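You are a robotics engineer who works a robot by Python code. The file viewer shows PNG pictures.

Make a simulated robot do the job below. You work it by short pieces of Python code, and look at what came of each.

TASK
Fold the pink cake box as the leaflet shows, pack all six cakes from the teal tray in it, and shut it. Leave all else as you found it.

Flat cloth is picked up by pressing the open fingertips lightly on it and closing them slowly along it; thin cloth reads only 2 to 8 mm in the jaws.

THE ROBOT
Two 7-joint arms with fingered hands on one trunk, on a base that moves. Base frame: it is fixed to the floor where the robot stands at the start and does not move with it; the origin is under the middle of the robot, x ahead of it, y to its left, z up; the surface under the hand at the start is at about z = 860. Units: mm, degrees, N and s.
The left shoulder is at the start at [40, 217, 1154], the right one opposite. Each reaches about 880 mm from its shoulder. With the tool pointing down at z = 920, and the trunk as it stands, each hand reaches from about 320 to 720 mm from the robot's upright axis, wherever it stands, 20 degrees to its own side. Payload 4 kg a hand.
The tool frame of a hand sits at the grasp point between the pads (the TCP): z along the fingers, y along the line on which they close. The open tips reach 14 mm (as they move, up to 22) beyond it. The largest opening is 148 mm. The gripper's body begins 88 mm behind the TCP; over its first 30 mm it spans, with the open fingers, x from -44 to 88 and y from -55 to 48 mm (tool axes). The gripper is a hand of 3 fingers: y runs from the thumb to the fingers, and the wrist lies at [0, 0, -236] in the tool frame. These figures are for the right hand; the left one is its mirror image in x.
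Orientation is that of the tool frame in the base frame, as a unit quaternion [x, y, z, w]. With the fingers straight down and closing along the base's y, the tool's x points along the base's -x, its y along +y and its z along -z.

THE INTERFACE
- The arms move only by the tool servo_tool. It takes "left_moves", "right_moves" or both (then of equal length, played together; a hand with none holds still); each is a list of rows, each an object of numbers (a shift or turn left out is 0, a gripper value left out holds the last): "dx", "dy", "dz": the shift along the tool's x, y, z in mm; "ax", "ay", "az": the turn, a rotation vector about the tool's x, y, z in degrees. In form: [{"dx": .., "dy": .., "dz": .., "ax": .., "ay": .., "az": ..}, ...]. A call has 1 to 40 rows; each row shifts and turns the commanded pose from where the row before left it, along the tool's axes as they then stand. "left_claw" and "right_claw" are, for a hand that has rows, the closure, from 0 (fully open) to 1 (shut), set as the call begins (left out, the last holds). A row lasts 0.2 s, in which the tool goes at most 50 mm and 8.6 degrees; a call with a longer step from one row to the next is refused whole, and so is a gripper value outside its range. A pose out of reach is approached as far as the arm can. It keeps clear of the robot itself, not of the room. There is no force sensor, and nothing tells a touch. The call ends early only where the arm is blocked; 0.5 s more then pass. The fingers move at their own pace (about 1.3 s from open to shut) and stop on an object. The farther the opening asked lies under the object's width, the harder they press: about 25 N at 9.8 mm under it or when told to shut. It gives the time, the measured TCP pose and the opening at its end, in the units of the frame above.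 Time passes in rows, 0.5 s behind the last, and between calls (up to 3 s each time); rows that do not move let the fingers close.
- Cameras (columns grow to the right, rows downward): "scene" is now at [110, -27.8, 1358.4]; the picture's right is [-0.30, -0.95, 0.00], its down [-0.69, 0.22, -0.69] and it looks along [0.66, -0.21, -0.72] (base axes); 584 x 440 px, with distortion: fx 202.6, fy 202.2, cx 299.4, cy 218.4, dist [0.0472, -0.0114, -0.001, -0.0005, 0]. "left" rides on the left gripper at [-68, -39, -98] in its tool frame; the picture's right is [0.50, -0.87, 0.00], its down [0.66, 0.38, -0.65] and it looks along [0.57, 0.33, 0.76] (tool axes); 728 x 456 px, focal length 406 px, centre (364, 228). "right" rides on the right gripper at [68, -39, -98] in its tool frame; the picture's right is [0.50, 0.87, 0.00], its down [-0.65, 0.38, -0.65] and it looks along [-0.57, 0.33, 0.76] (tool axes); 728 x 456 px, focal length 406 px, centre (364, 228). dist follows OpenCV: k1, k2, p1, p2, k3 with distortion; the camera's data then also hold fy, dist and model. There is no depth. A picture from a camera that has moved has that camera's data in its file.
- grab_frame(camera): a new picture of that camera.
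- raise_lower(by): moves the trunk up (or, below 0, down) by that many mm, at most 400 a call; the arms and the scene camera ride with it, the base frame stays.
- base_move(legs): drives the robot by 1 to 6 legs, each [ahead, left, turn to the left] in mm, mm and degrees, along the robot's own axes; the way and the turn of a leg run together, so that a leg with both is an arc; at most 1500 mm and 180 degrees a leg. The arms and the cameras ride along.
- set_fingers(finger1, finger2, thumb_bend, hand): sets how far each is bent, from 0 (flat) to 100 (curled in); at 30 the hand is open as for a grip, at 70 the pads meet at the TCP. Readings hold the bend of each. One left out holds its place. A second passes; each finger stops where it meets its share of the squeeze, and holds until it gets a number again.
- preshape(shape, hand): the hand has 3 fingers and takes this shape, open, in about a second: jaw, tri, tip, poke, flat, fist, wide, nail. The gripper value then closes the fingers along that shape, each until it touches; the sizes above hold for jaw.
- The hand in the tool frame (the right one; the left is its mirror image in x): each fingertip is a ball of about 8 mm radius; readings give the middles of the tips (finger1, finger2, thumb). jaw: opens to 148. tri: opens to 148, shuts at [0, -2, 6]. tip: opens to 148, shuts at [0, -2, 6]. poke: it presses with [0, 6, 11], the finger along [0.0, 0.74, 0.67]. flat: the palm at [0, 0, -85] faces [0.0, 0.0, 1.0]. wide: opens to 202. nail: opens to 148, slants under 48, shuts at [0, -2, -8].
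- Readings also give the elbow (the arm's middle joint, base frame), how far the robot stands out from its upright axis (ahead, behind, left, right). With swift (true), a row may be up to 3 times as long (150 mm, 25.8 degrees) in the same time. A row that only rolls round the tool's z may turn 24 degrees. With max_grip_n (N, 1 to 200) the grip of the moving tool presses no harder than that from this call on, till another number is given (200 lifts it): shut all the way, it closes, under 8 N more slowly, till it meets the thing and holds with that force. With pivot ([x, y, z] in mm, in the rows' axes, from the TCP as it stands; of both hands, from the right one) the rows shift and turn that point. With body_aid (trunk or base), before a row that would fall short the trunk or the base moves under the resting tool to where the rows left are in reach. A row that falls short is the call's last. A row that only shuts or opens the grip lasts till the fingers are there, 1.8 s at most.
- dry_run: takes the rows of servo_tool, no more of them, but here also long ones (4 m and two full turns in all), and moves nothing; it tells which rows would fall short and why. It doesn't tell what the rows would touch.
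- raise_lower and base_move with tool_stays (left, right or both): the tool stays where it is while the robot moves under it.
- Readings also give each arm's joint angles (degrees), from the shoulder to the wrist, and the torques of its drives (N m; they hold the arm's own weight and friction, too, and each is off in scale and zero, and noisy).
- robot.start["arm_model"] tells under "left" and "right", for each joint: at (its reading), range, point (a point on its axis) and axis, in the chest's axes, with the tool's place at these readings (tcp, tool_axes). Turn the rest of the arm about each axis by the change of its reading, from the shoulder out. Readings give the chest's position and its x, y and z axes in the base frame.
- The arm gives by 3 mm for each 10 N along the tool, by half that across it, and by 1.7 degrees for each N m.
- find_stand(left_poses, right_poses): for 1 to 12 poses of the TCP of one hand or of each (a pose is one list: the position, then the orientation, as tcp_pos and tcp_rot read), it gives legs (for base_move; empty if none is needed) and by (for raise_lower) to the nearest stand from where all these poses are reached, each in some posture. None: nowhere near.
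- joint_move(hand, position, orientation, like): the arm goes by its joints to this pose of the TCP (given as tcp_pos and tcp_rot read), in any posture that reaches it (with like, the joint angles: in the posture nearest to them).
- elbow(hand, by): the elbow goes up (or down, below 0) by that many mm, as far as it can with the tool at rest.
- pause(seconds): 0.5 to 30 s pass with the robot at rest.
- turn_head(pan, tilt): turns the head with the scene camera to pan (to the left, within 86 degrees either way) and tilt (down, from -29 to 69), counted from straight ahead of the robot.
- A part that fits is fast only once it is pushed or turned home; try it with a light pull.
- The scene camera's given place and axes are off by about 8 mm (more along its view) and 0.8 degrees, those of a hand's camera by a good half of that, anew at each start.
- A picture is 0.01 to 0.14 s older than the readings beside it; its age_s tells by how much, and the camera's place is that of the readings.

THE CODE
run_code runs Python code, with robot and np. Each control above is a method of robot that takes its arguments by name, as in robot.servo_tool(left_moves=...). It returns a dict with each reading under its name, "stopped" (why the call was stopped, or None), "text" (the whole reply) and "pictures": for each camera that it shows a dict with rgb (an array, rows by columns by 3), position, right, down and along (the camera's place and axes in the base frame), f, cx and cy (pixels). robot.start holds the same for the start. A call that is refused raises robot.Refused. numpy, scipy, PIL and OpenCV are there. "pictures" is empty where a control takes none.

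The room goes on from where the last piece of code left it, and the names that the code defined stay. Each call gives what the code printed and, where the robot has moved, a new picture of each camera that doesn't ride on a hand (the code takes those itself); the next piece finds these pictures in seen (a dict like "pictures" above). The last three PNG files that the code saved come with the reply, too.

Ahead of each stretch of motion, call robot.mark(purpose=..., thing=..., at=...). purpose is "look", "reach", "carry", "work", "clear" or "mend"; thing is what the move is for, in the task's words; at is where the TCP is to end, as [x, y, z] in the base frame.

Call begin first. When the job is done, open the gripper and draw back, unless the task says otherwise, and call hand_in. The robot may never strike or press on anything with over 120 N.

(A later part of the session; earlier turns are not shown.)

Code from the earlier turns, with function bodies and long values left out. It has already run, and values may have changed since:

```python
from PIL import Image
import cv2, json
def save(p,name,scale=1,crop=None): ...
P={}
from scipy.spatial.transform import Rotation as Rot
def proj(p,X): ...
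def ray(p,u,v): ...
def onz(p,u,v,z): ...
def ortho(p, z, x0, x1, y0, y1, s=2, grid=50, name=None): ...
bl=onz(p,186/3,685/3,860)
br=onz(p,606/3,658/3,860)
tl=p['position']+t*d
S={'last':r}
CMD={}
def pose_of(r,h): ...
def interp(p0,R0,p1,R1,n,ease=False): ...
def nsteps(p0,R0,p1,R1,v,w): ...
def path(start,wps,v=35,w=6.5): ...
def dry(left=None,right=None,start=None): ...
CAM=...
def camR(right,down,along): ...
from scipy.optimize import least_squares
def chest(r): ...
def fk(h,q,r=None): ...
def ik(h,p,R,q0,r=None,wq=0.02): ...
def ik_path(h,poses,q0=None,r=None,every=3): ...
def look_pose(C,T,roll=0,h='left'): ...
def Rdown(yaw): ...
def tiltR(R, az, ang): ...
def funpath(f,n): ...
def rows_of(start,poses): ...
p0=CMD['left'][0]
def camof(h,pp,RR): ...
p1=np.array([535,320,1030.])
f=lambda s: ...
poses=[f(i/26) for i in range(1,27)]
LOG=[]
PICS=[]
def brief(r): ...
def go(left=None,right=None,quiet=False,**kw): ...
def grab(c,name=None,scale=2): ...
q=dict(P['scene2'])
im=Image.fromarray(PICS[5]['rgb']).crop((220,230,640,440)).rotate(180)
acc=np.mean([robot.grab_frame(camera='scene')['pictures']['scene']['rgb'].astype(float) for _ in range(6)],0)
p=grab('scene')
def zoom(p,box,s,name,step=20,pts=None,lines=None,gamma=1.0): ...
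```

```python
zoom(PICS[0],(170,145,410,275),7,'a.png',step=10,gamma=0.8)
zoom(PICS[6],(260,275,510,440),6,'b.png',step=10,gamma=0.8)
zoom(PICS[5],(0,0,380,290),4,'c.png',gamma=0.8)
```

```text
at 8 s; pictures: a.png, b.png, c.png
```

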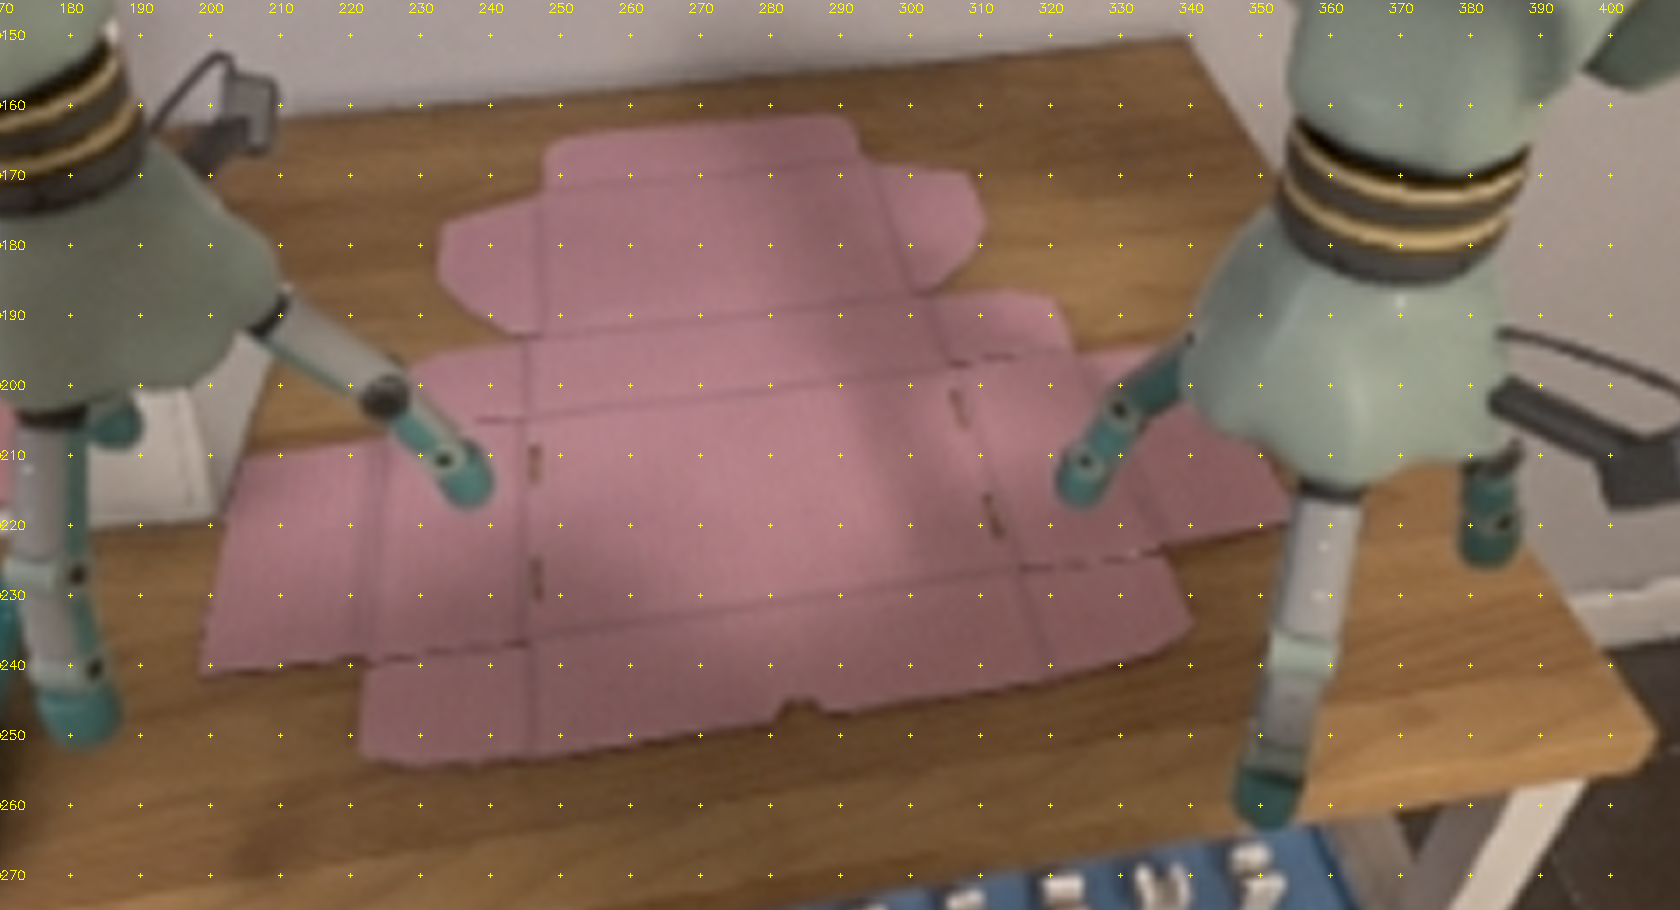

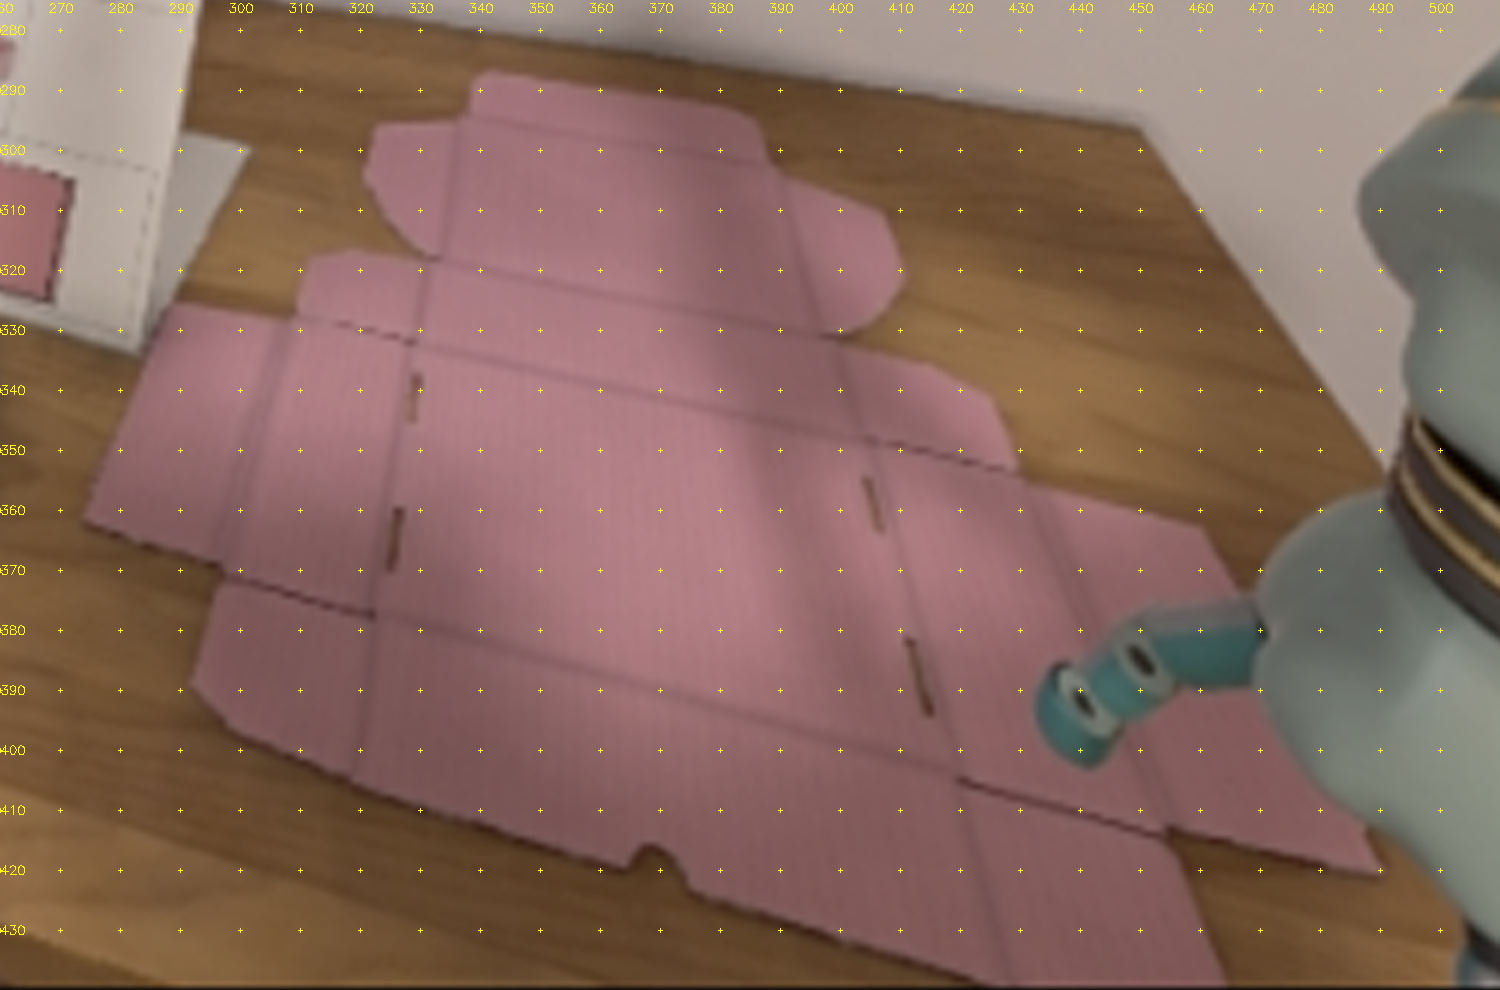

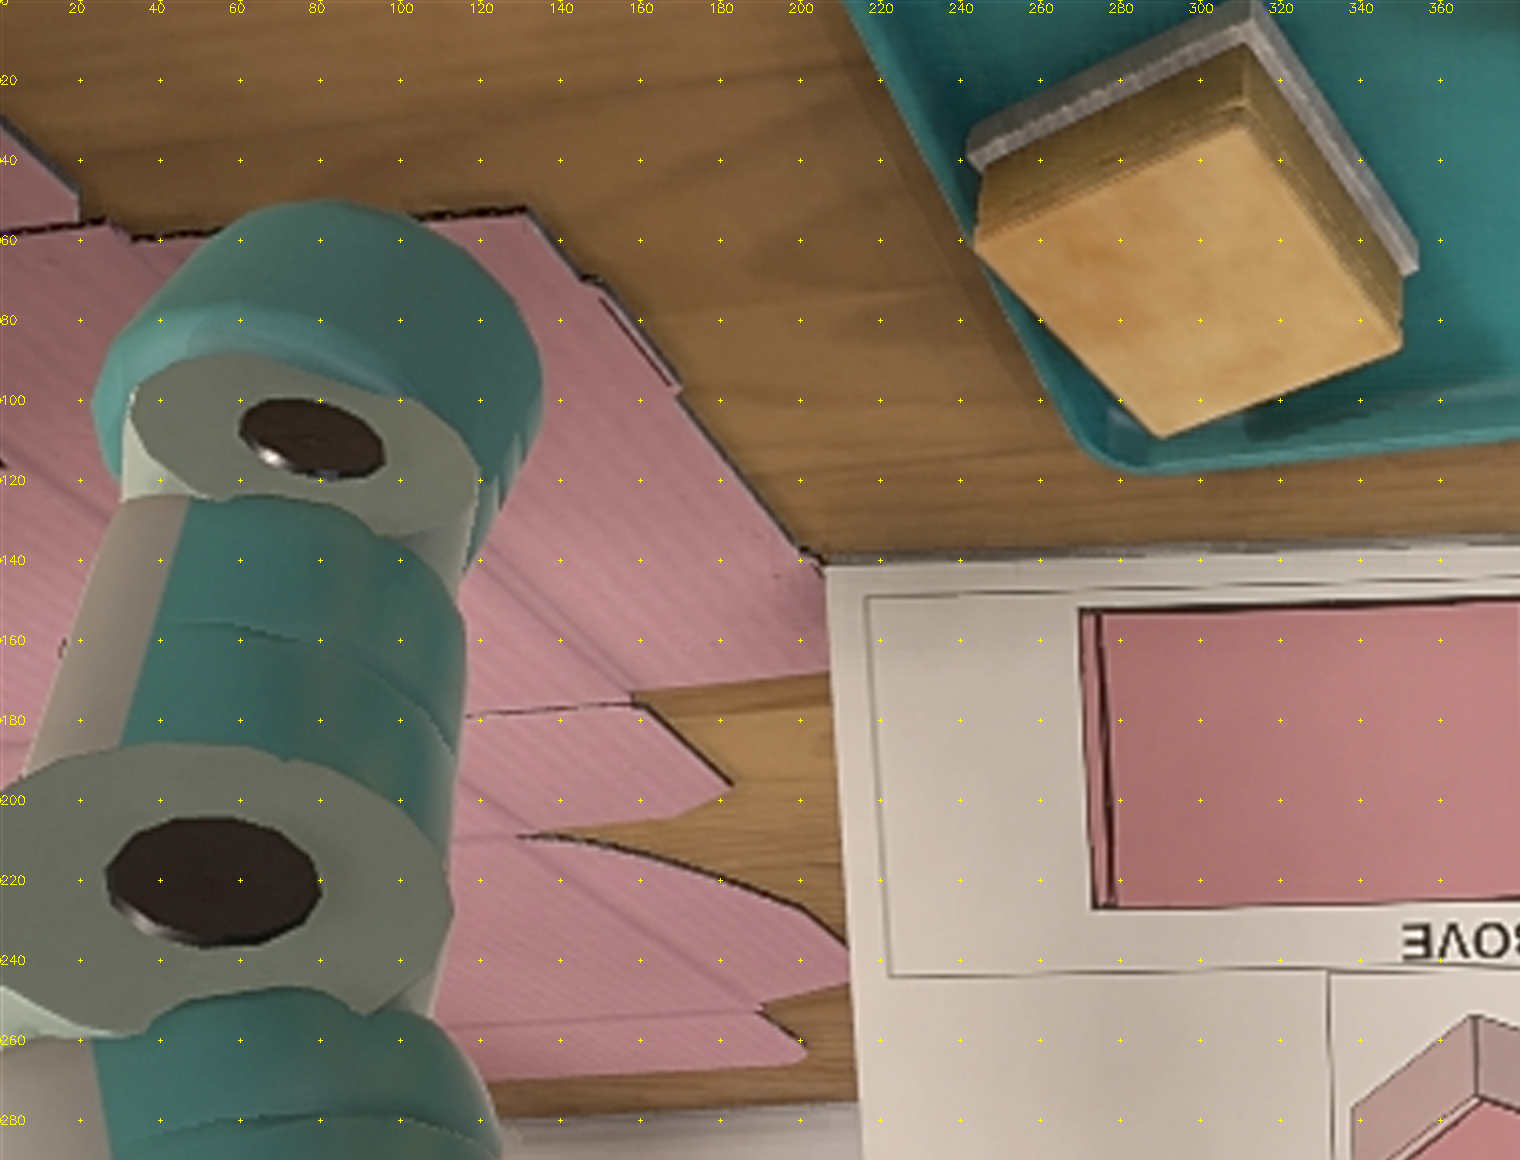

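```python
OBS={
2:dict(RIf=(113.5,151),RFEa=(248.5,150),RFEb=(289.5,156.3),FWr=(351,185.8),FR=(301.5,238.7),sRFf=(290.7,256.7),sRFb=(272.7,276.2),sRBf=(246.2,304.8),sRBb=(231.7,319.8),BR=(218.5,329.2),lidR=(198.5,360.2),nR=(451.5,249.8),nL=(469.5,260.5),FWl=(544.5,307),LFEb=(569.5,328),LFEa=(572.3,342),LFEc=(538,360),FL=(491.5,338.7),sLFf=(473,347),sLFb=(451,359.3),sLBf=(420.7,377.8),sLBb=(402.5,387.7),BL=(393,395.5),LIf=(565.5,383.2),LBEa=(411,424.5)),
4:dict(LIf=(322,181.2),LFEa=(224.5,222.8),LFEb=(201,237.8),LFEc=(272.5,234),FWl=(180,269.3),FL=(251.5,279.7),sLFf=(270.3,286.5),sLFb=(298.3,290.7),sLBf=(338.5,297.5),sLBb=(362,300.7),BL=(380.5,300.7),LBEa=(446.5,272.8),lidL=(419.5,311.7),nL=(155.7,327),nR=(151,337),FR=(190,379.7),sRFf=(207.7,379.2),sRFb=(230.5,380),sRBf=(265.7,381.3),sRBb=(285.7,382),BR=(298.5,383.5),RIf=(170.8,420.2),RIb=(260,419.3),RBEa=(308,402.5),lidFL=(495.5,323.5),LIfi=(283.5,235.7),LIbi=(412,265.2),cardbr=(421,207)),
1:dict(LIf=(225.3,33.2),LFEa=(385.2,77.3),LFEb=(432,80.8),FWl=(514.7,56.3)),
5:dict(LIf=(131.3,53.2),LBEa=(183,196.7),lidL=(129,209),lidFL=(189,251.7),LIfi=(32.5,60.7),LIbi=(157.7,172.7),LFEc=(19.3,48.7),cardbr=(206,141.2)),
0:dict(LIf=(198.6,241.2),LFEa=(221.2,252.2),FL=(245.5,236.8),sLFf=(246.8,230.8),sLFb=(246.6,224.8),sLBf=(246.4,213.8),sLBb=(246.3,208.5),sRFf=(312.6,221.8),sRFb=(310.9,215.6),sRBf=(307.9,205.8),sRBb=(306.4,200.7),RFEa=(340.4,234.2),FR=(315.5,226.1),nL=(280.5,247.8),nR=(287.7,247),LIb=(204.8,210.6),RBEa=(320.6,188.7),lidL=(247,192.6),lidR=(300.5,187),lidFL=(247.3,172.3),tabBR=(339.5,150.3)),
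6:dict(LIf=(273.8,361.8),LIb=(289,325.6),LFEa=(291.8,389.3),LFEb=(298.3,396.7),FL=(322.5,377.4),sLFf=(325.2,370.2),sLFb=(326.5,359.6),sLBf=(328.6,345.3),sLBb=(329.6,337.4),BL=(329.5,332.2),sRFf=(415,394.3),sRFb=(411.6,381.4),sRBf=(406.8,363.7),sRBb=(404.5,354.6),FR=(419.3,404.8),BR=(403.5,347.9),RIf=(490.5,420.8),RIb=(460.3,362.8),nL=(364.7,419.8),nR=(375,423.3),RBEa=(425.3,341.3),LBEa=(311.7,318),lidL=(333.6,318),lidR=(396.5,330.7),lidFL=(337.8,295),tabBR=(450,296.5)),
}
CAL={c:np.zeros(6) for c in ['scene','left','right']}
def calp(p,x=None):
    x=CAL[p['cam']] if x is None else x
    A=np.stack([p['right'],p['down'],p['along']],1)
    A2=A@Rot.from_rotvec(np.radians(x[3:])).as_matrix()
    q=dict(p); q['position']=p['position']+A@x[:3]; q['right'],q['down'],q['along']=A2.T
    return q
# fingertip balls seen by the scene camera (known places)
def tips(r,h):
    p,R=pose_of(r,h); return p+R.apply(np.array(r[h+'_fingertips']))
print(proj(PICS[0],tips(robot.start,'left'))[0],proj(PICS[0],tips(robot.start,'right'))[0])
KNOWN=[(0,tips(robot.start,'left')[2],(236.7,213.7),1.0),(0,tips(robot.start,'left')[1],(181.3,246.6),1.0),(0,tips(robot.start,'left')[0],(186.8,205.7),1.0),
(0,tips(robot.start,'right')[1],(324.3,213.9),1.0),(0,tips(robot.start,'right')[0],(351,258.8),1.0),(0,tips(robot.start,'right')[2],(382.6,221.9),1.0)]
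def BA(OBS,KNOWN,verbose=True):
    names=sorted({k for o in OBS.values() for k in o if sum(k in oo for oo in OBS.values())>=2})
    X0=[]
    for n in names:
        A=np.zeros((3,3)); b=np.zeros(3)
        for i in OBS:
            if n in OBS[i]:
                pc=calp(PICS[i]); d=ray(pc,*OBS[i][n]); M=np.eye(3)-np.outer(d,d); A+=M; b+=M@pc['position']
        A[2,2]+=1e-2; b[2]+=1e-2*860
        X0.append(np.linalg.solve(A,b))
    ids=list(OBS); cams=['scene','left','right']
    def f(x):
        cal={c:x[6*j:6*j+6] for j,c in enumerate(cams)}; e=x[18:18+6*len(ids)].reshape(-1,6); X=x[18+6*len(ids):].reshape(-1,3); res=[]
        pcs={}
        for j,i in enumerate(ids):
            pc=pcs[i]=calp(PICS[i],cal[PICS[i]['cam']]+e[j]); ns=[n for n in OBS[i] if n in names]
            res.append(((proj(pc,X[[names.index(n) for n in ns]])[0]-np.array([OBS[i][n] for n in ns]))/0.5).ravel())
        for i,Xk,uv,s in KNOWN: res.append((proj(pcs[i],Xk)[0]-uv)/s)
        res+= [cal['scene']/[6,6,9,.6,.6,.6],cal['left']/[3,3,4,.35,.35,.35],cal['right']/[3,3,4,.35,.35,.35],(e/[.4,.4,.4,.08,.08,.08]).ravel()]
        if 'tabBR' in names: res.append([(X[names.index('tabBR'),2]-860)/5])
        if 'LIb' in names: res.append([(X[names.index('LIb'),2]-X[names.index('LIf'),2])/1])
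        return np.concatenate(res)
    s=least_squares(f,np.r_[np.concatenate([CAL[c] for c in cams]),np.zeros(6*len(ids)),np.ravel(X0)],loss='soft_l1')
    for j,c in enumerate(cams): CAL[c]=s.x[6*j:6*j+6]
    X=s.x[18+6*len(ids):].reshape(-1,3)
    cov=np.linalg.inv(s.jac.T@s.jac); sd=np.sqrt(np.diag(cov))[18+6*len(ids):].reshape(-1,3)
    if verbose:
        print('rms',np.sqrt(np.mean(s.fun**2)),{c:CAL[c].round(2) for c in CAL})
        for n,x,d in zip(names,X,sd): print(n,x.round(1),d.round(1))
    return dict(zip(names,X))
PT=BA(OBS,KNOWN)
```

```text
[[187.37851495 202.92361298]
 [183.11019751 243.72849648]
 [237.11842018 211.07631056]] [[355.07481947 255.78926643]
 [327.95026782 211.28559825]
 [386.0700384  219.88478919]]
rms 0.4858757836302618 {'scene': array([ 4.2 , -5.59, -8.38,  0.13,  0.21,  0.12]), 'left': array([-1.21, -2.17, -4.82,  0.2 ,  0.04,  0.09]), 'right': array([ 0.22, -1.61, -0.28, -0.54,  0.39, -0.34])}
BL [707.4 -13.  860.4] [1.4 1.1 2.3]
BR [ 677.5 -241.6  861.4] [1.8 1.7 2.4]
FL [552.2   7.2 860.7] [0.9 0.9 2. ]
FR [ 522.7 -222.   861. ] [1.4 1.4 2.2]
FWl [486.6  14.5 860.9] [0.8 0.9 2. ]
LBEa [761.8  52.2 861.7] [1.5 1.  2.3]
LFEa [513.   83.2 861.4] [0.6 0.7 2. ]
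LFEb [497.7  60.8 861.5] [0.7 0.8 2. ]
LFEc [555.1  77.9 861.6] [0.7 0.8 2. ]
LIb [715.2 128.4 861.3] [2.5 1.6 2.2]
LIbi [710.   60.7 862.9] [4.6 5.  4.5]
LIf [577.3 146.8 861.3] [0.6 0.5 2. ]
LIfi [564.8  77.7 862.2] [1.5 3.  3.1]
RBEa [ 717.  -319.   860.8] [2.4 2.6 2.8]
RFEa [ 466.2 -286.8  861.3] [2.9 1.7 4.4]
RIb [ 652.6 -383.   861.8] [2.2 2.9 2.8]
RIf [ 512.6 -364.5  861.7] [1.8 2.2 2.6]
cardbr [671.9 143.  866.4] [3.5 3.1 4. ]
lidFL [916.7 -50.3 860.6] [3.5 2.4 3. ]
lidL [771.7 -28.9 861.9] [2.1 1.8 2.5]
lidR [ 748.8 -242.6  859.4] [3.4 1.8 3.1]
nL [473.4 -89.1 861.3] [1. 1. 2.]
nR [ 470.4 -110.5  861.6] [1.  1.1 2.1]
sLBb [683.8 -14.5 861.2] [1.3 1.  2.2]
sLBf [652.5 -10.5 862. ] [1.1 1.  2.1]
sLFb [604.   -4.4 861.3] [1.  0.9 2.1]
sLFf [ 5.728e+02 -3.000e-01  8.617e+02] [0.9 0.9 2. ]
sRBb [ 655.6 -235.4  861.3] [1.7 1.6 2.4]
sRBf [ 625.4 -231.3  861.7] [1.6 1.5 2.3]
sRFb [ 575.4 -225.   861.6] [1.5 1.5 2.3]
sRFf [ 545.1 -221.2  861.5] [1.4 1.4 2.3]
tabBR [ 979.1 -528.2  859.9] [9.7 6.2 4.9]
at 8 s; pictures: none, as the robot has not moved
```

```python
robot.mark(purpose="reach",thing="pink cake box",at=[375,-253,1002])
r=robot.turn_head(pan=-10,tilt=48); S['last']=r
r=robot.preshape(shape='nail',hand='right'); S['last']=r
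print(r['right_fingertips'],r['right_bend'],r['right_width'],r['right_shape'])
grab('right','a.png'); grab('scene','b.png',3)
```

```text
[[70.9, 40.6, 6.7], [-71.4, 41.3, 6.7], [-0.1, -82.2, 6.8]] [30.0, 30.0, 30.0] 147.9 nail
pic right 7
pic scene 8
at 11 s; pictures: scene, a.png, b.png
```

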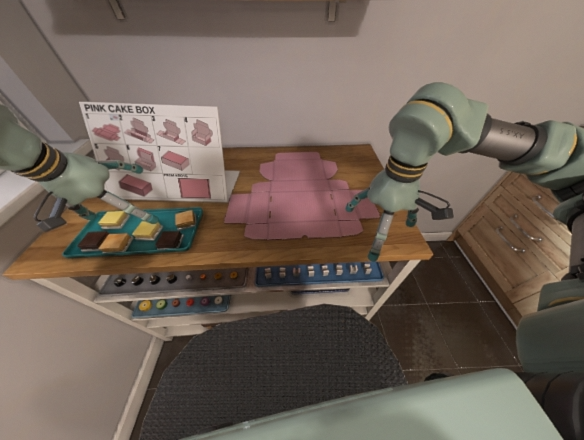

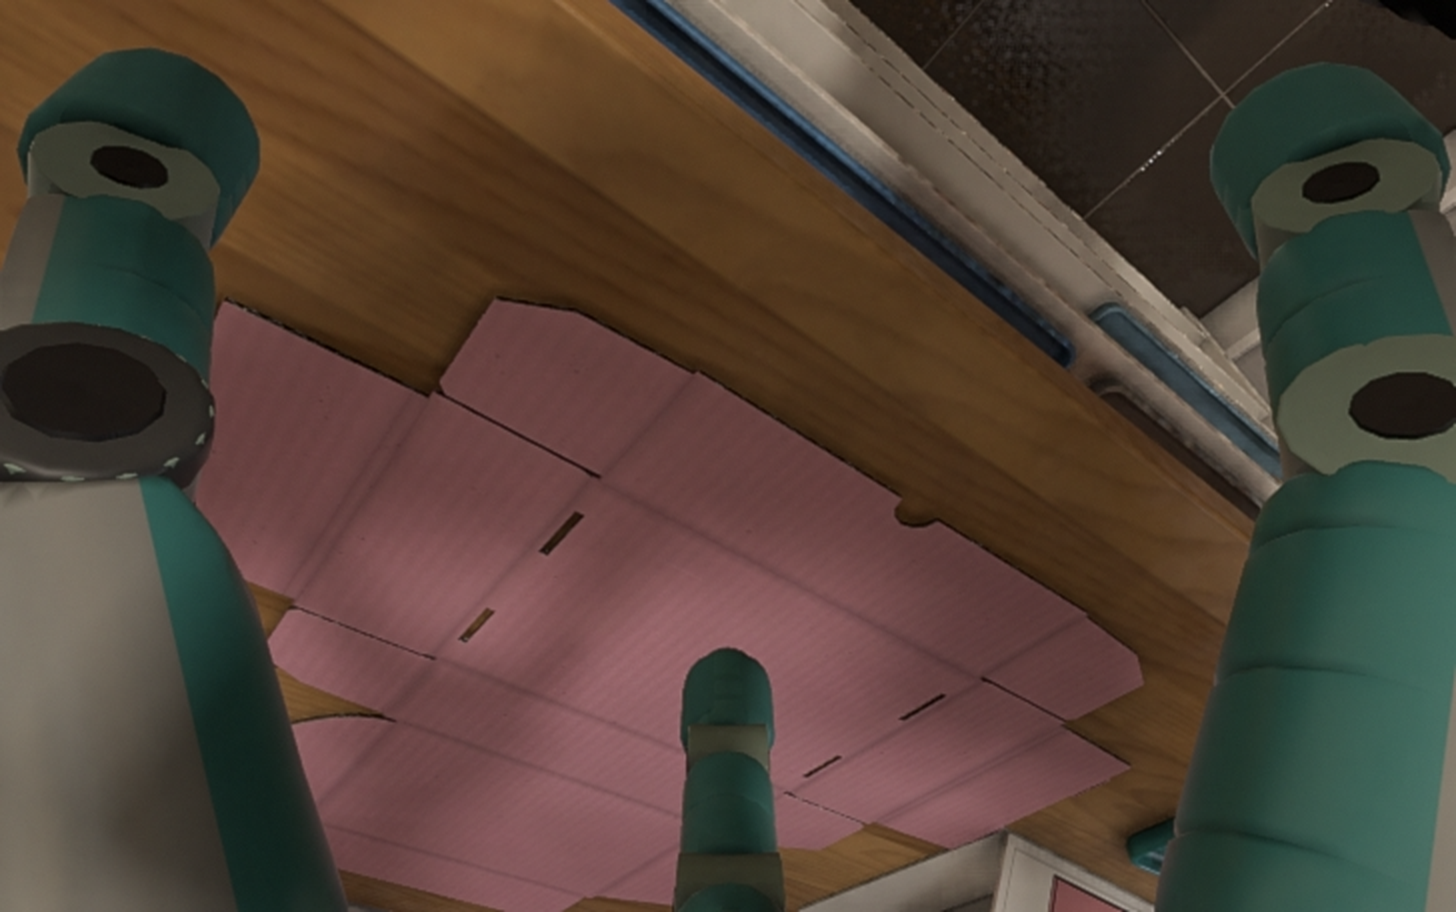

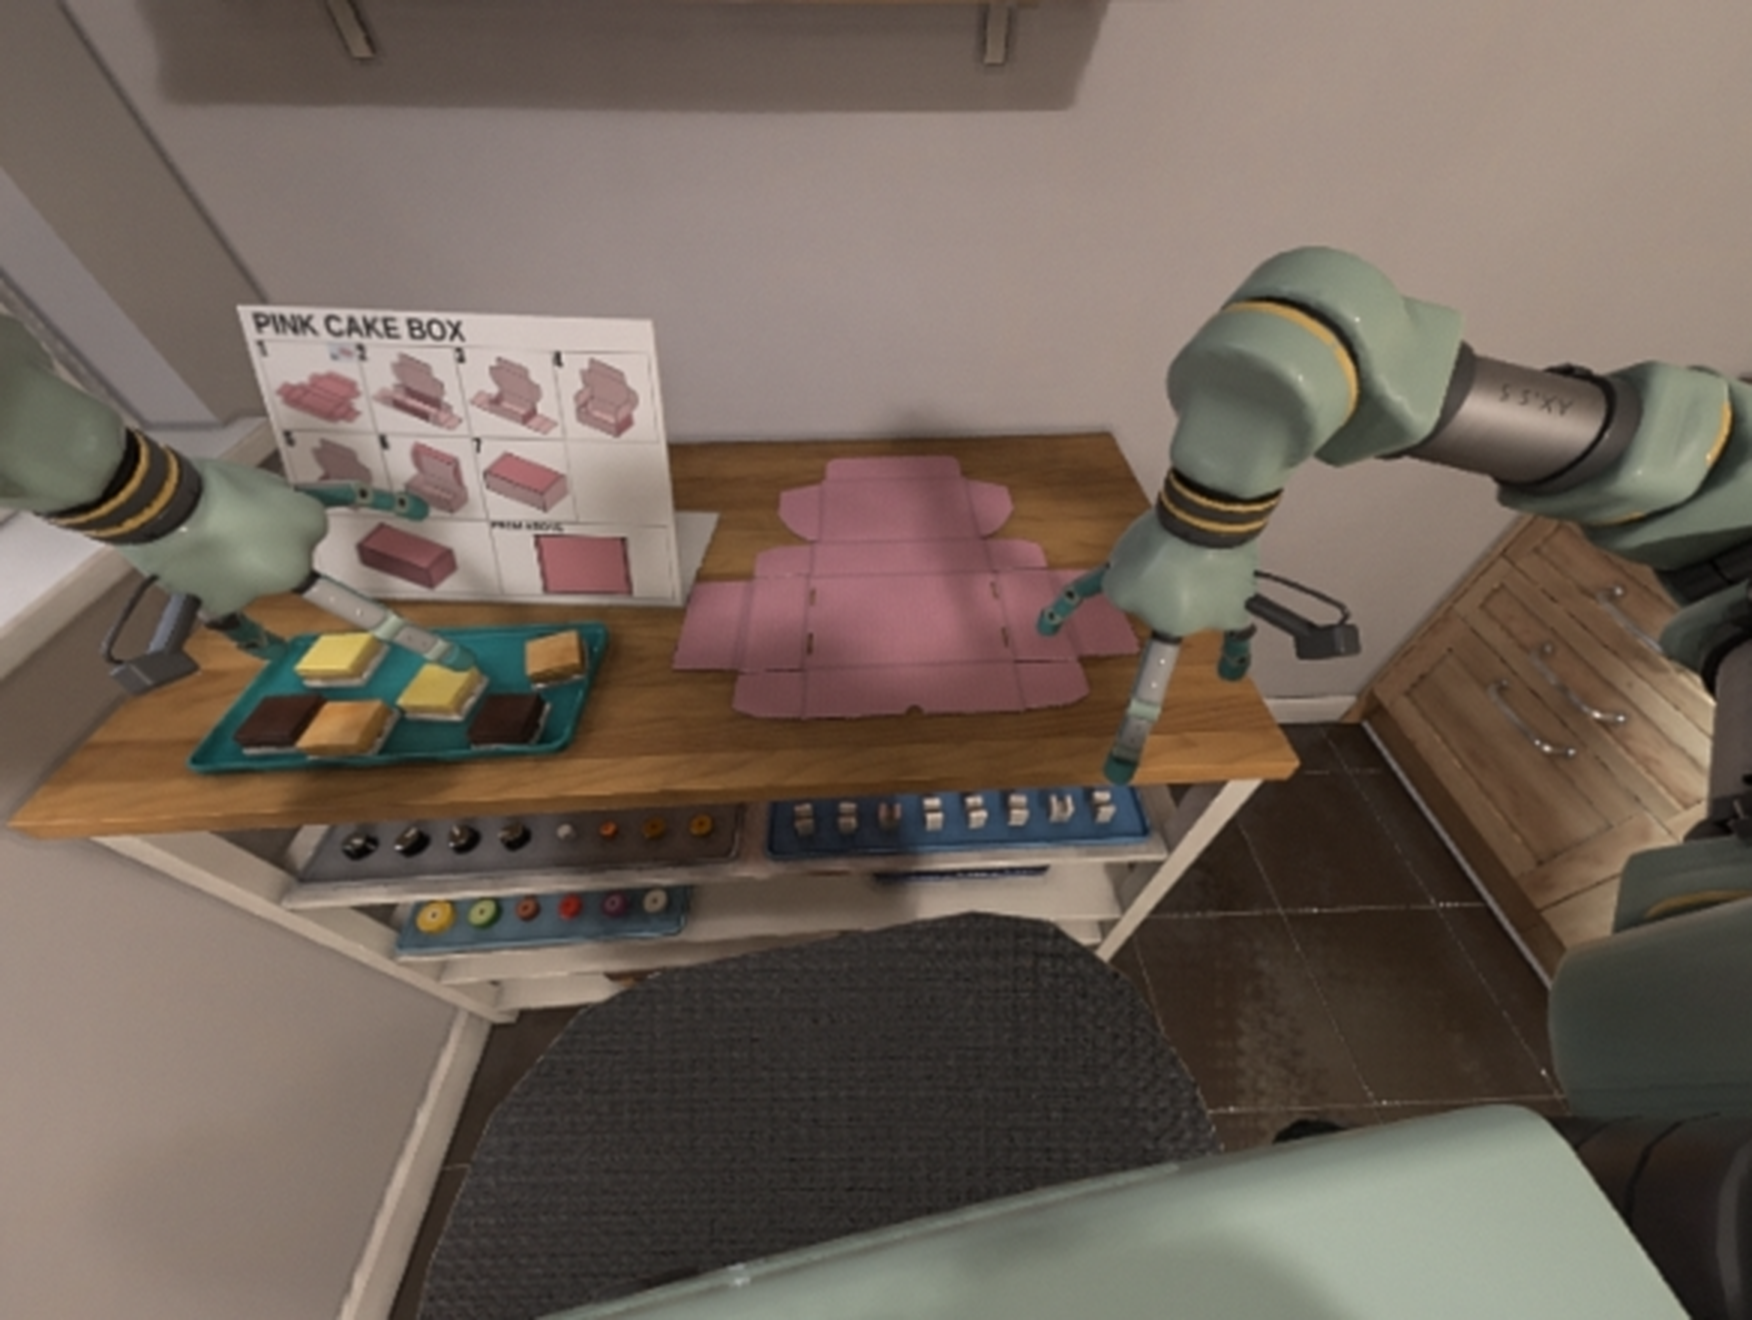

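```python
BOX=dict(o=np.array([615.0,-117.4,861.3]),yaw=-7.4)
def RB(): return Rot.from_euler('z',BOX['yaw'],degrees=True)
def W(u,v,w=0.): return BOX['o']+RB().apply([u,v,w])
def toB(X): return RB().inv().apply(np.asarray(X)-BOX['o'])
for n in PT: print(n,toB(PT[n]).round(1),end='; ')
print()
p=calp(PICS[1]); print('table edge',toB(onz(p,127,290,860)),toB(onz(p,607,134,860)))
p=calp(PICS[8]); print('right edge',toB(onz(p,1297/3,762/3,860)),toB(onz(p,1112/3,432/3,860)))
print('leaflet',toB(onz(p,683/3,605/3,860)),toB(onz(p,718/3,513/3,860)))
# finger links from picture 0 (left thumb, in the plane x = const)
p=calp(PICS[0]); t=pose_of(robot.start,'left')
for uv in [(208,190),(225,201.5),(233.3,210.6),(236.7,213.7)]:
    d=ray(p,*uv); X=p['position']+d*(t[0][0]-9-p['position'][0])/d[0]; print(t[1].inv().apply(X-t[0]).round())
def orthoB(p,w,u0,u1,v0,v1,s=2,grid=50,name=None,gamma=0.8):
    us=np.arange(u1,u0,-1/s); vs=np.arange(v1,v0,-1/s); V,U=np.meshgrid(vs,us)
    X=BOX['o']+np.stack([U,V,np.full_like(U,w)],-1)@RB().as_matrix().T
    uv,zz=proj(calp(p),X); uv[zz<1]=-10
    im=cv2.remap(p['rgb'],uv[...,0].astype('f4'),uv[...,1].astype('f4'),cv2.INTER_CUBIC)
    im=np.ascontiguousarray((255*(im/255.)**gamma).astype('u1'))
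    for x in range(int(np.ceil(u0/grid)*grid),int(u1),grid):
        r_=int((u1-x)*s); cv2.putText(im,str(x),(2,r_+4),0,0.45,(255,255,0),1)
        for y in range(int(np.ceil(v0/grid)*grid),int(v1),grid): cv2.drawMarker(im,(int((v1-y)*s),r_),(255,255,0),0,5,1)
    for y in range(int(np.ceil(v0/grid)*grid),int(v1),grid): cv2.putText(im,str(y),(int((v1-y)*s)-14,14),0,0.45,(255,255,0),1)
    if name: Image.fromarray(im).save(name)
    return im
orthoB(PICS[4],0,-180,380,-280,280,2.4,20,'a.png'); orthoB(PICS[7],0,-240,380,-280,280,2.2,20,'b.png'); orthoB(PICS[8],0,-260,420,-380,720,1.5,50,'c.png');
```

```text
BL [ 78.2 115.4  -0.9]; BR [ 7.800e+01 -1.152e+02  1.000e-01]; FL [-78.4 115.4  -0.6]; FR [ -78.1 -115.6   -0.3]; FWl [-144.4  114.3   -0.4]; LBEa [123.8 187.1   0.4]; LFEa [-1.270e+02  1.858e+02  1.000e-01]; LFEb [-139.3  161.6    0.2]; LFEc [-84.5 185.9   0.3]; LIb [ 67.7 256.7   0. ]; LIbi [ 71.3 188.8   1.6]; LIf [-71.4 257.2   0. ]; LIfi [-74.9 187.    0.9]; RBEa [ 127.2 -186.8   -0.5]; RFEa [-125.7 -187.1    0. ]; RIb [  71.5 -258.6    0.5]; RIf [ -69.8 -258.3    0.4]; cardbr [ 22.9 265.6   5.1]; lidFL [290.5 105.4  -0.7]; lidL [144.  107.9   0.6]; lidR [ 148.8 -107.    -1.9]; nL [-144.1    9.8    0. ]; nR [-144.2  -11.8    0.3]; sLBb [ 5.500e+01  1.109e+02 -1.000e-01]; sLBf [ 23.4 110.8   0.7]; sLFb [-25.5 110.6  -0. ]; sLFf [-57.  110.7   0.4]; sRBb [  55.5 -111.8   -0. ]; sRBf [  25.  -111.6    0.4]; sRFb [ -25.4 -111.8    0.3]; sRFf [ -55.9 -112.     0.2]; tabBR [ 414.  -360.5   -1.4]; 
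table edge [-216.05781751  463.58808659   -1.3       ] [-216.70366266   67.08168902   -1.3       ]
right edge [-218.37184585 -362.10951729   -1.3       ] [ 409.97042564 -363.1714055    -1.3       ]
leaflet [ 27.95826012 263.07876777  -1.3       ] [213.94533796 248.75956756  -1.3       ]
[  9. -42. -88.]
[  9. -68. -48.]
[  9. -79. -14.]
[  9. -85.  -2.]
at 11 s; pictures: a.png, b.png, c.png
```

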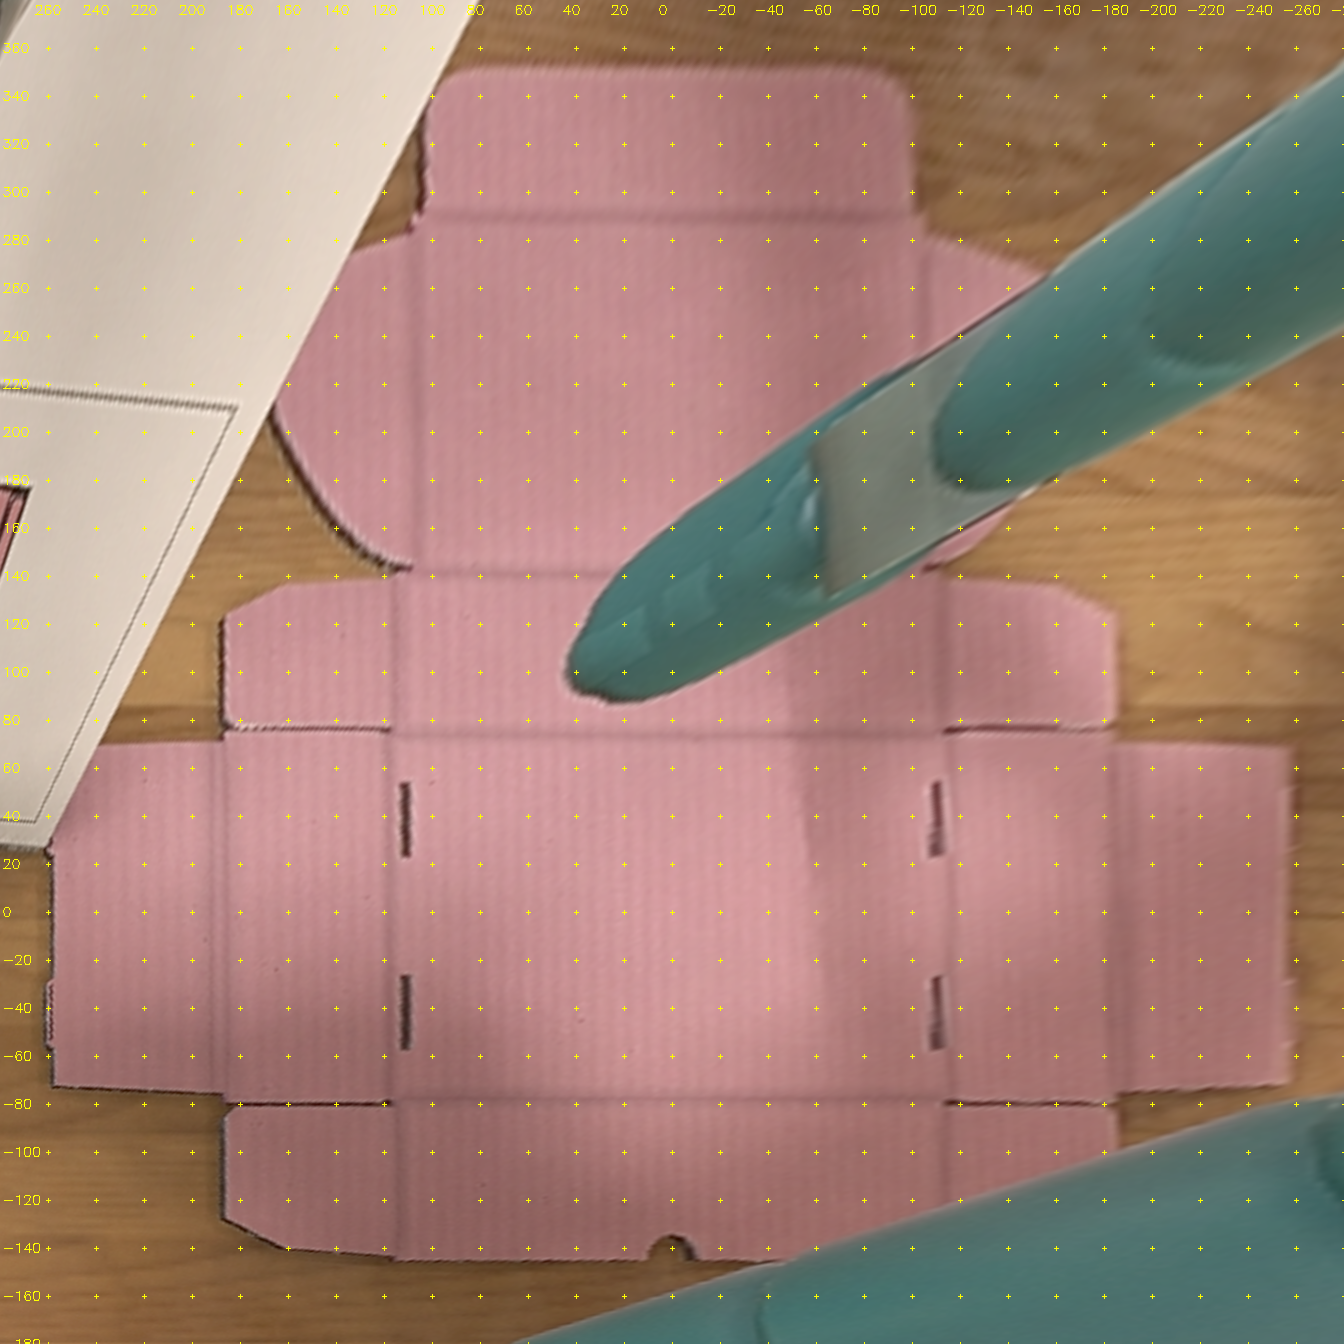

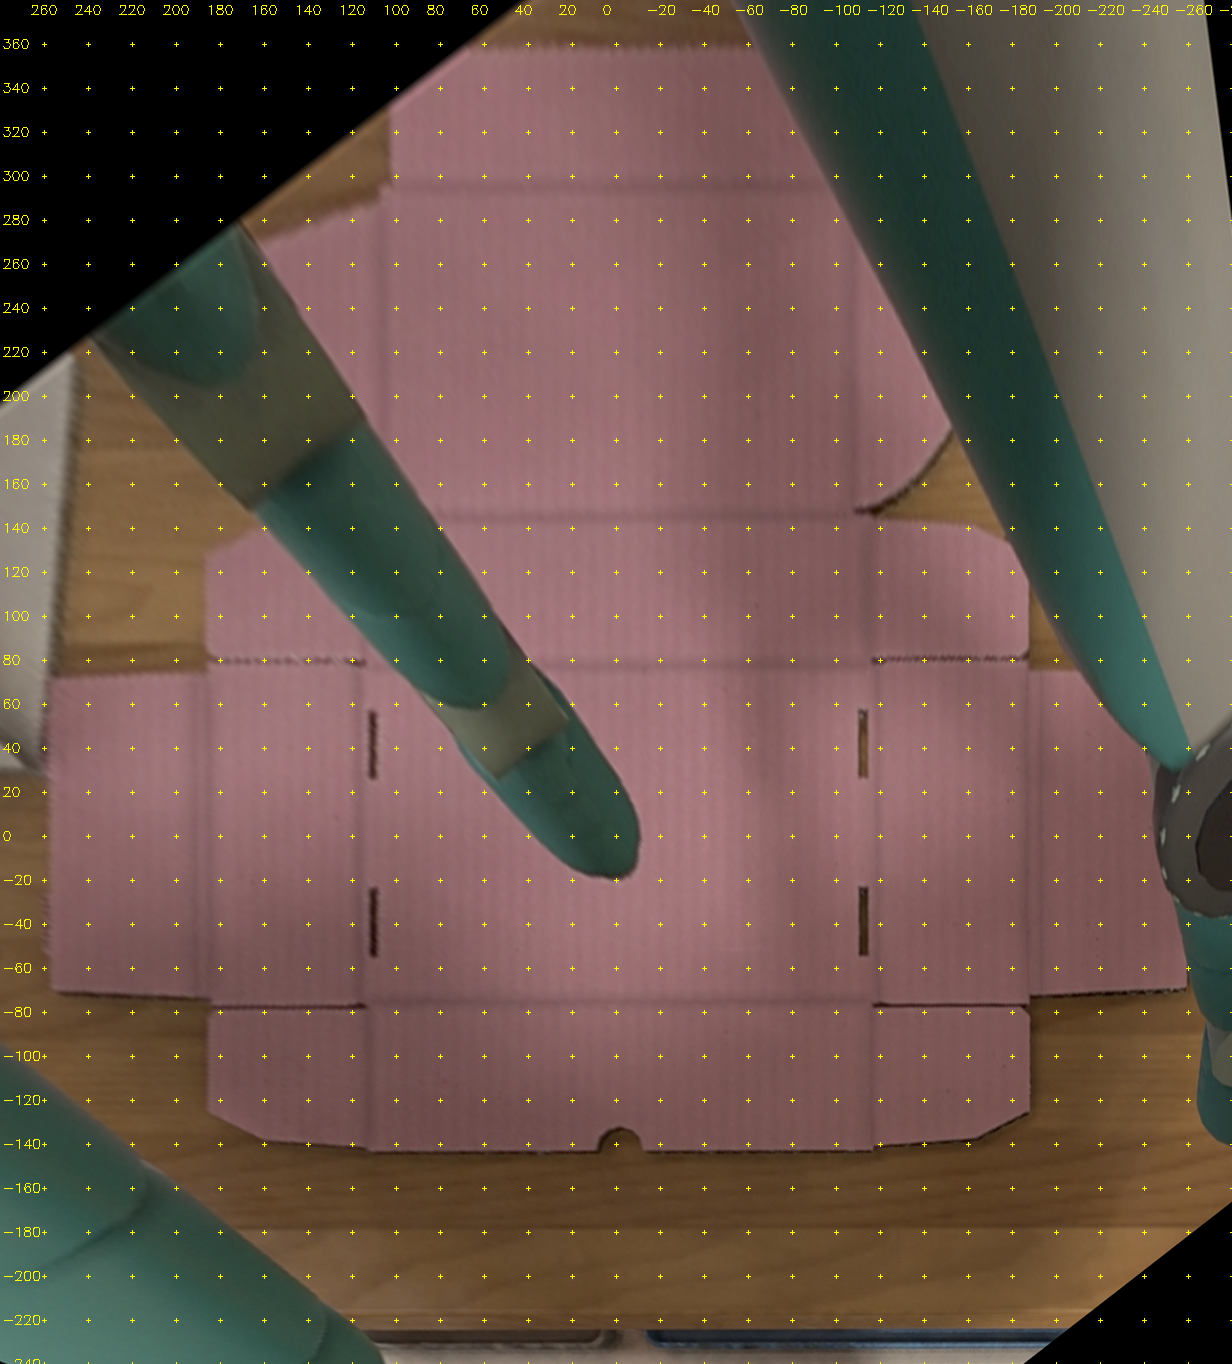

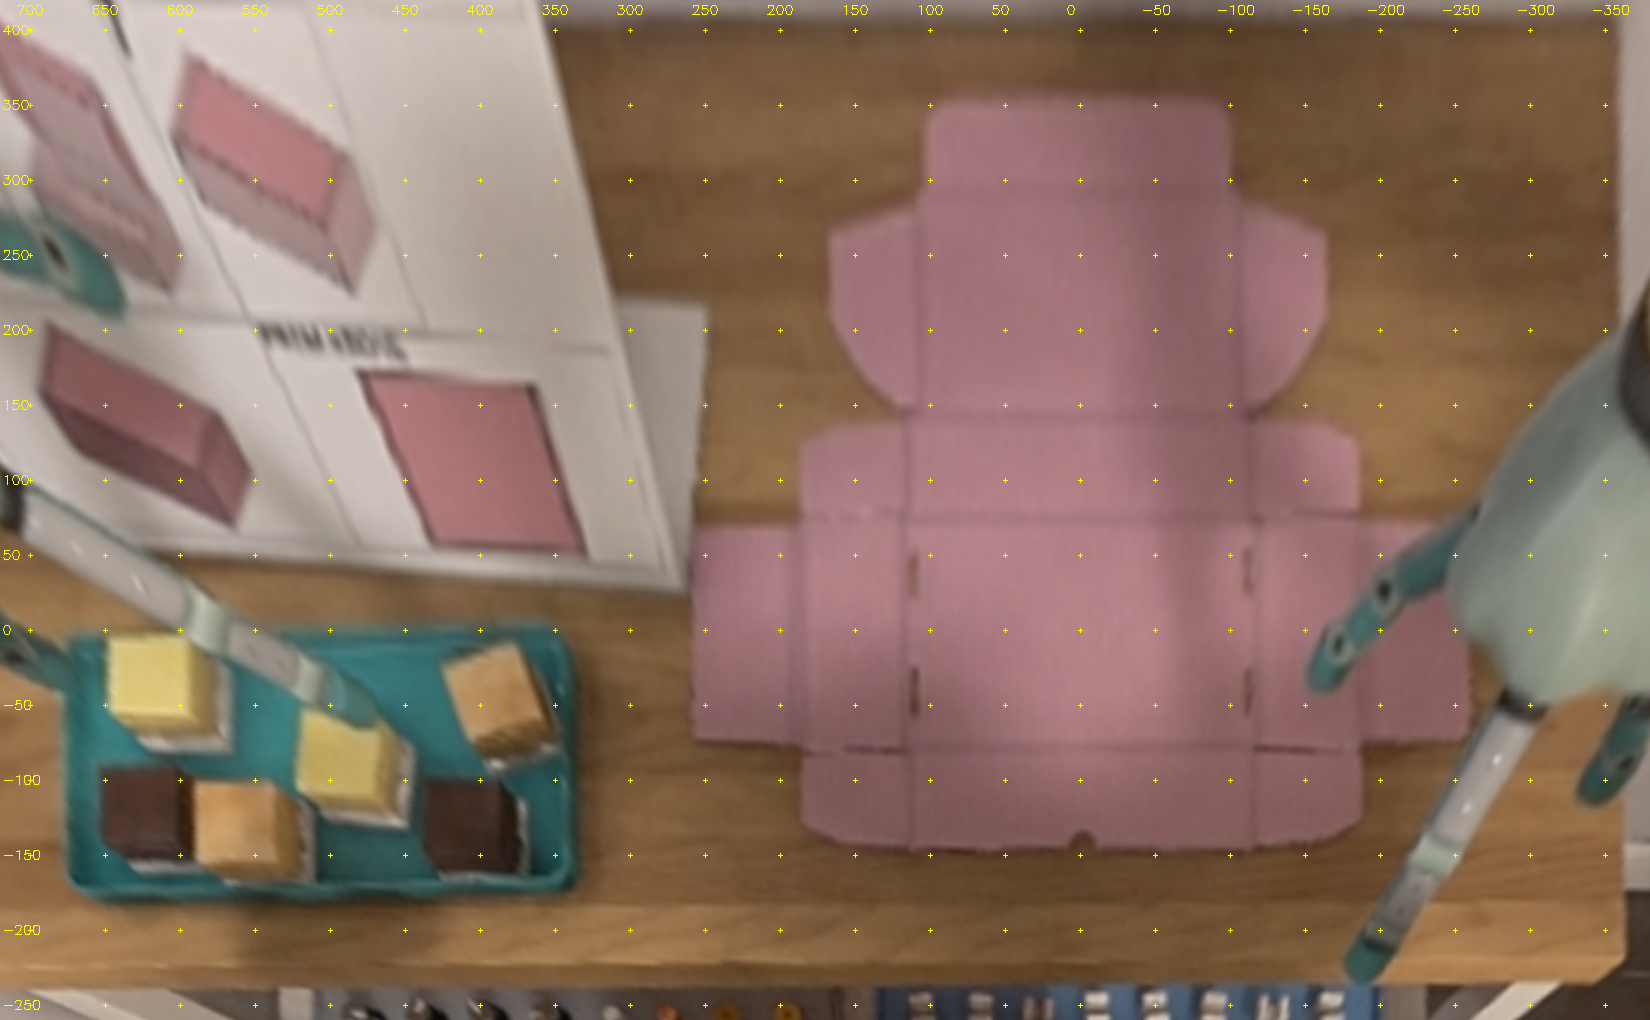

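```python
Y=BOX['yaw']
def smooth(start,wps,v=40,w=7.5,rad=0.5):
    """poses along a polyline with rounded corners and eased ends"""
    P_=[np.array(start[0],float)]+[np.array(a[0],float) for a in wps]; R_=[start[1]]+[a[1] for a in wps]
    T=[0.]
    for i in range(1,len(P_)):
        vv=wps[i-1][2] if len(wps[i-1])>2 else v
        T.append(T[-1]+max(np.linalg.norm(P_[i]-P_[i-1])/vv,np.degrees((R_[i-1].inv()*R_[i]).magnitude())/w,1e-3))
    def at(t):
        t=min(max(t,0),T[-1]); i=min(max(np.searchsorted(T,t),1),len(T)-1); s=(t-T[i-1])/(T[i]-T[i-1])
        return P_[i-1]+(P_[i]-P_[i-1])*s, R_[i-1]*Rot.from_rotvec((R_[i-1].inv()*R_[i]).as_rotvec()*s)
    n=int(np.ceil(T[-1]+2*rad)); out=[]
    for k in range(1,n+1):
        t=-rad+k*(T[-1]+2*rad)/n; ss=[at(t+d) for d in np.linspace(-rad,rad,5)]
        out.append((np.mean([a[0] for a in ss],0),Rot.concatenate([a[1] for a in ss]).mean()))
    out[-1]=(P_[-1],R_[-1]); return out
def stretch(start,poses,n):
    if len(poses)>=n: return poses
    al=[start]+list(poses); out=[]
    for k in range(1,n+1):
        t=k*len(poses)/n; i=min(int(t),len(poses)-1); s=t-i
        out.append((al[i][0]+(al[i+1][0]-al[i][0])*s, al[i][1]*Rot.from_rotvec((al[i][1].inv()*al[i+1][1]).as_rotvec()*s)))
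    return out
RLh=tiltR(Rdown(120+Y),Y-90,20)
RRs=tiltR(Rdown(30+Y),Y,15)
L=smooth(CMD['left'],[(W(-10,110,110),RLh),(W(10,45,35),RLh)])
Rr=smooth(CMD['right'],[(W(-195,-95,70),RRs)])
Rr=stretch(CMD['right'],Rr,len(L))
ik_path('left',L,every=4); ik_path('right',Rr,every=4)
for tl_ in [15,30]:
  for u_ in [-165,-215,-265]:
    print(tl_,u_,ik('right',W(u_,-95,0),tiltR(Rdown(30+Y),Y,tl_),S['last']['right_joint angles']))
dry(L,Rr);
```

```text
0 [  76.   56.  -53.  109. -143.  117.  110.] 0.0 [ 262.  506. 1118.]
4 [  78.   42.  -58.   99. -136.  112.   89.] 0.0 [ 326.  441. 1111.]
8 [  82.   24.  -65.   78. -129.  109.   60.] 0.0 [ 382.  342. 1121.]
12 [  84.    2.  -72.   44. -124.  106.   30.] 0.0 [ 404.  200. 1129.]
14 [  82.   -8.  -71.   28. -124.  100.   25.] 0.0 [ 395.  139. 1117.]
0 [  94.   56.  -78.  128. -123.  125.  118.] 0.0 [ 267. -502. 1178.]
4 [  92.   53.  -79.  130. -127.  122.  118.] 0.0 [ 281. -491. 1171.]
8 [  90.   50.  -82.  133. -134.  119.  118.] 0.0 [ 299. -475. 1160.]
12 [  88.   46.  -86.  135. -141.  116.  118.] 0.0 [ 313. -460. 1151.]
14 [  88.   46.  -87.  135. -143.  115.  118.] 0.0 [ 316. -456. 1148.]
15 -165 (array([  79.17792541,   45.15873946,  -90.3172466 ,  127.51244975,
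       -149.99696744,  107.10151171,  116.28480348]), np.float64(0.004696403886347955))
15 -215 (array([  78.35931592,   45.35275339,  -91.5597772 ,  137.62186989,
       -154.21515085,  112.22688538,  123.00589791]), np.float64(0.007081464934862834))
15 -265 (array([  82.71486821,   42.9002038 ,  -98.87781766,  144.        ,
       -152.69659587,  111.29374694,  133.55108036]), np.float64(11.668100679790879))
30 -165 (array([  97.89956778,   39.63980499, -122.27321771,  137.65376634,
       -164.        ,   93.90420951,  147.6451169 ]), np.float64(0.08272765634297431))
30 -215 (array([ 105.93490817,   30.49816672, -135.22799202,  144.        ,
       -164.        ,   90.18957442,  165.51202372]), np.float64(12.01263272333163))
30 -265 (array([  94.97611642,   30.85471169, -121.02176187,  144.        ,
       -162.29182526,  106.03140283,  154.12448839]), np.float64(46.71185845339822))
every row is in reach
left fingertips at the last pose, as now bent (base frame): [[564.0, -29.0, 879.0], [620.0, -152.0, 922.0], [705.0, -47.0, 880.0]]
right fingertips at the last pose, as now bent (base frame): [[332.0, -176.0, 906.0], [459.0, -121.0, 938.0], [440.0, -261.0, 938.0]]
at 11 s; pictures: scene
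```

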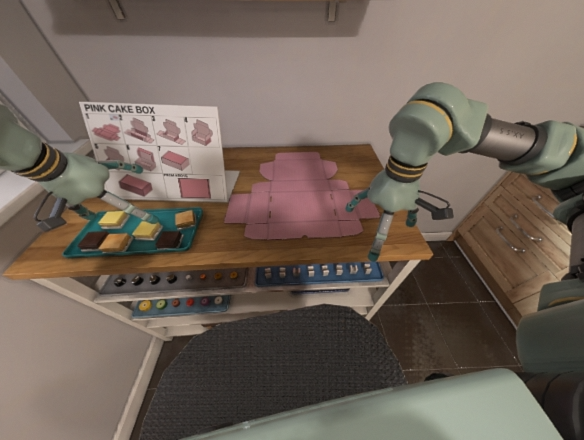

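```python
L=smooth(CMD['left'],[(W(-15,120,110),RLh),(W(0,55,35),RLh)])
Rr=stretch(CMD['right'],smooth(CMD['right'],[(W(-195,-105,70),RRs)]),len(L))
robot.mark(purpose="reach",thing="pink cake box",at=W(0,55,35).tolist())
r=go(L,Rr,left_claw=0.7,right_claw=0.75)
print(r['left_fingertips'],r['right_fingertips'])
grab('right','a.png'); grab('left','b.png'); p=grab('scene'); zoom(p,(220,120,420,280),8,'c.png',step=0);
```

```text
left [622.7 -63.  899.8] err [ 0.6 -0.1  3.5] [-0.3 -0.1 -0. ] w 43.4 bend [58.0, 58.0, 58.0] q [81, -1, -73, 44, -124, 101, 34]
right [ 409.4 -196.2  931.9] err [1.3 0.2 0.6] [-0.3  0.1 -0.1] w 37.1 bend [64.0, 64.0, 53.0] q [89, 47, -86, 137, -142, 116, 117]
[[-26.5, 15.0, 6.1], [26.0, 14.1, 6.4], [-0.3, -30.1, 5.5]] [[22.9, 13.2, -7.8], [-23.1, 12.9, -7.9], [-0.9, -26.5, -7.9]]
pic right 9
pic left 10
pic scene 11
at 15 s; pictures: scene, a.png, b.png, c.png
```

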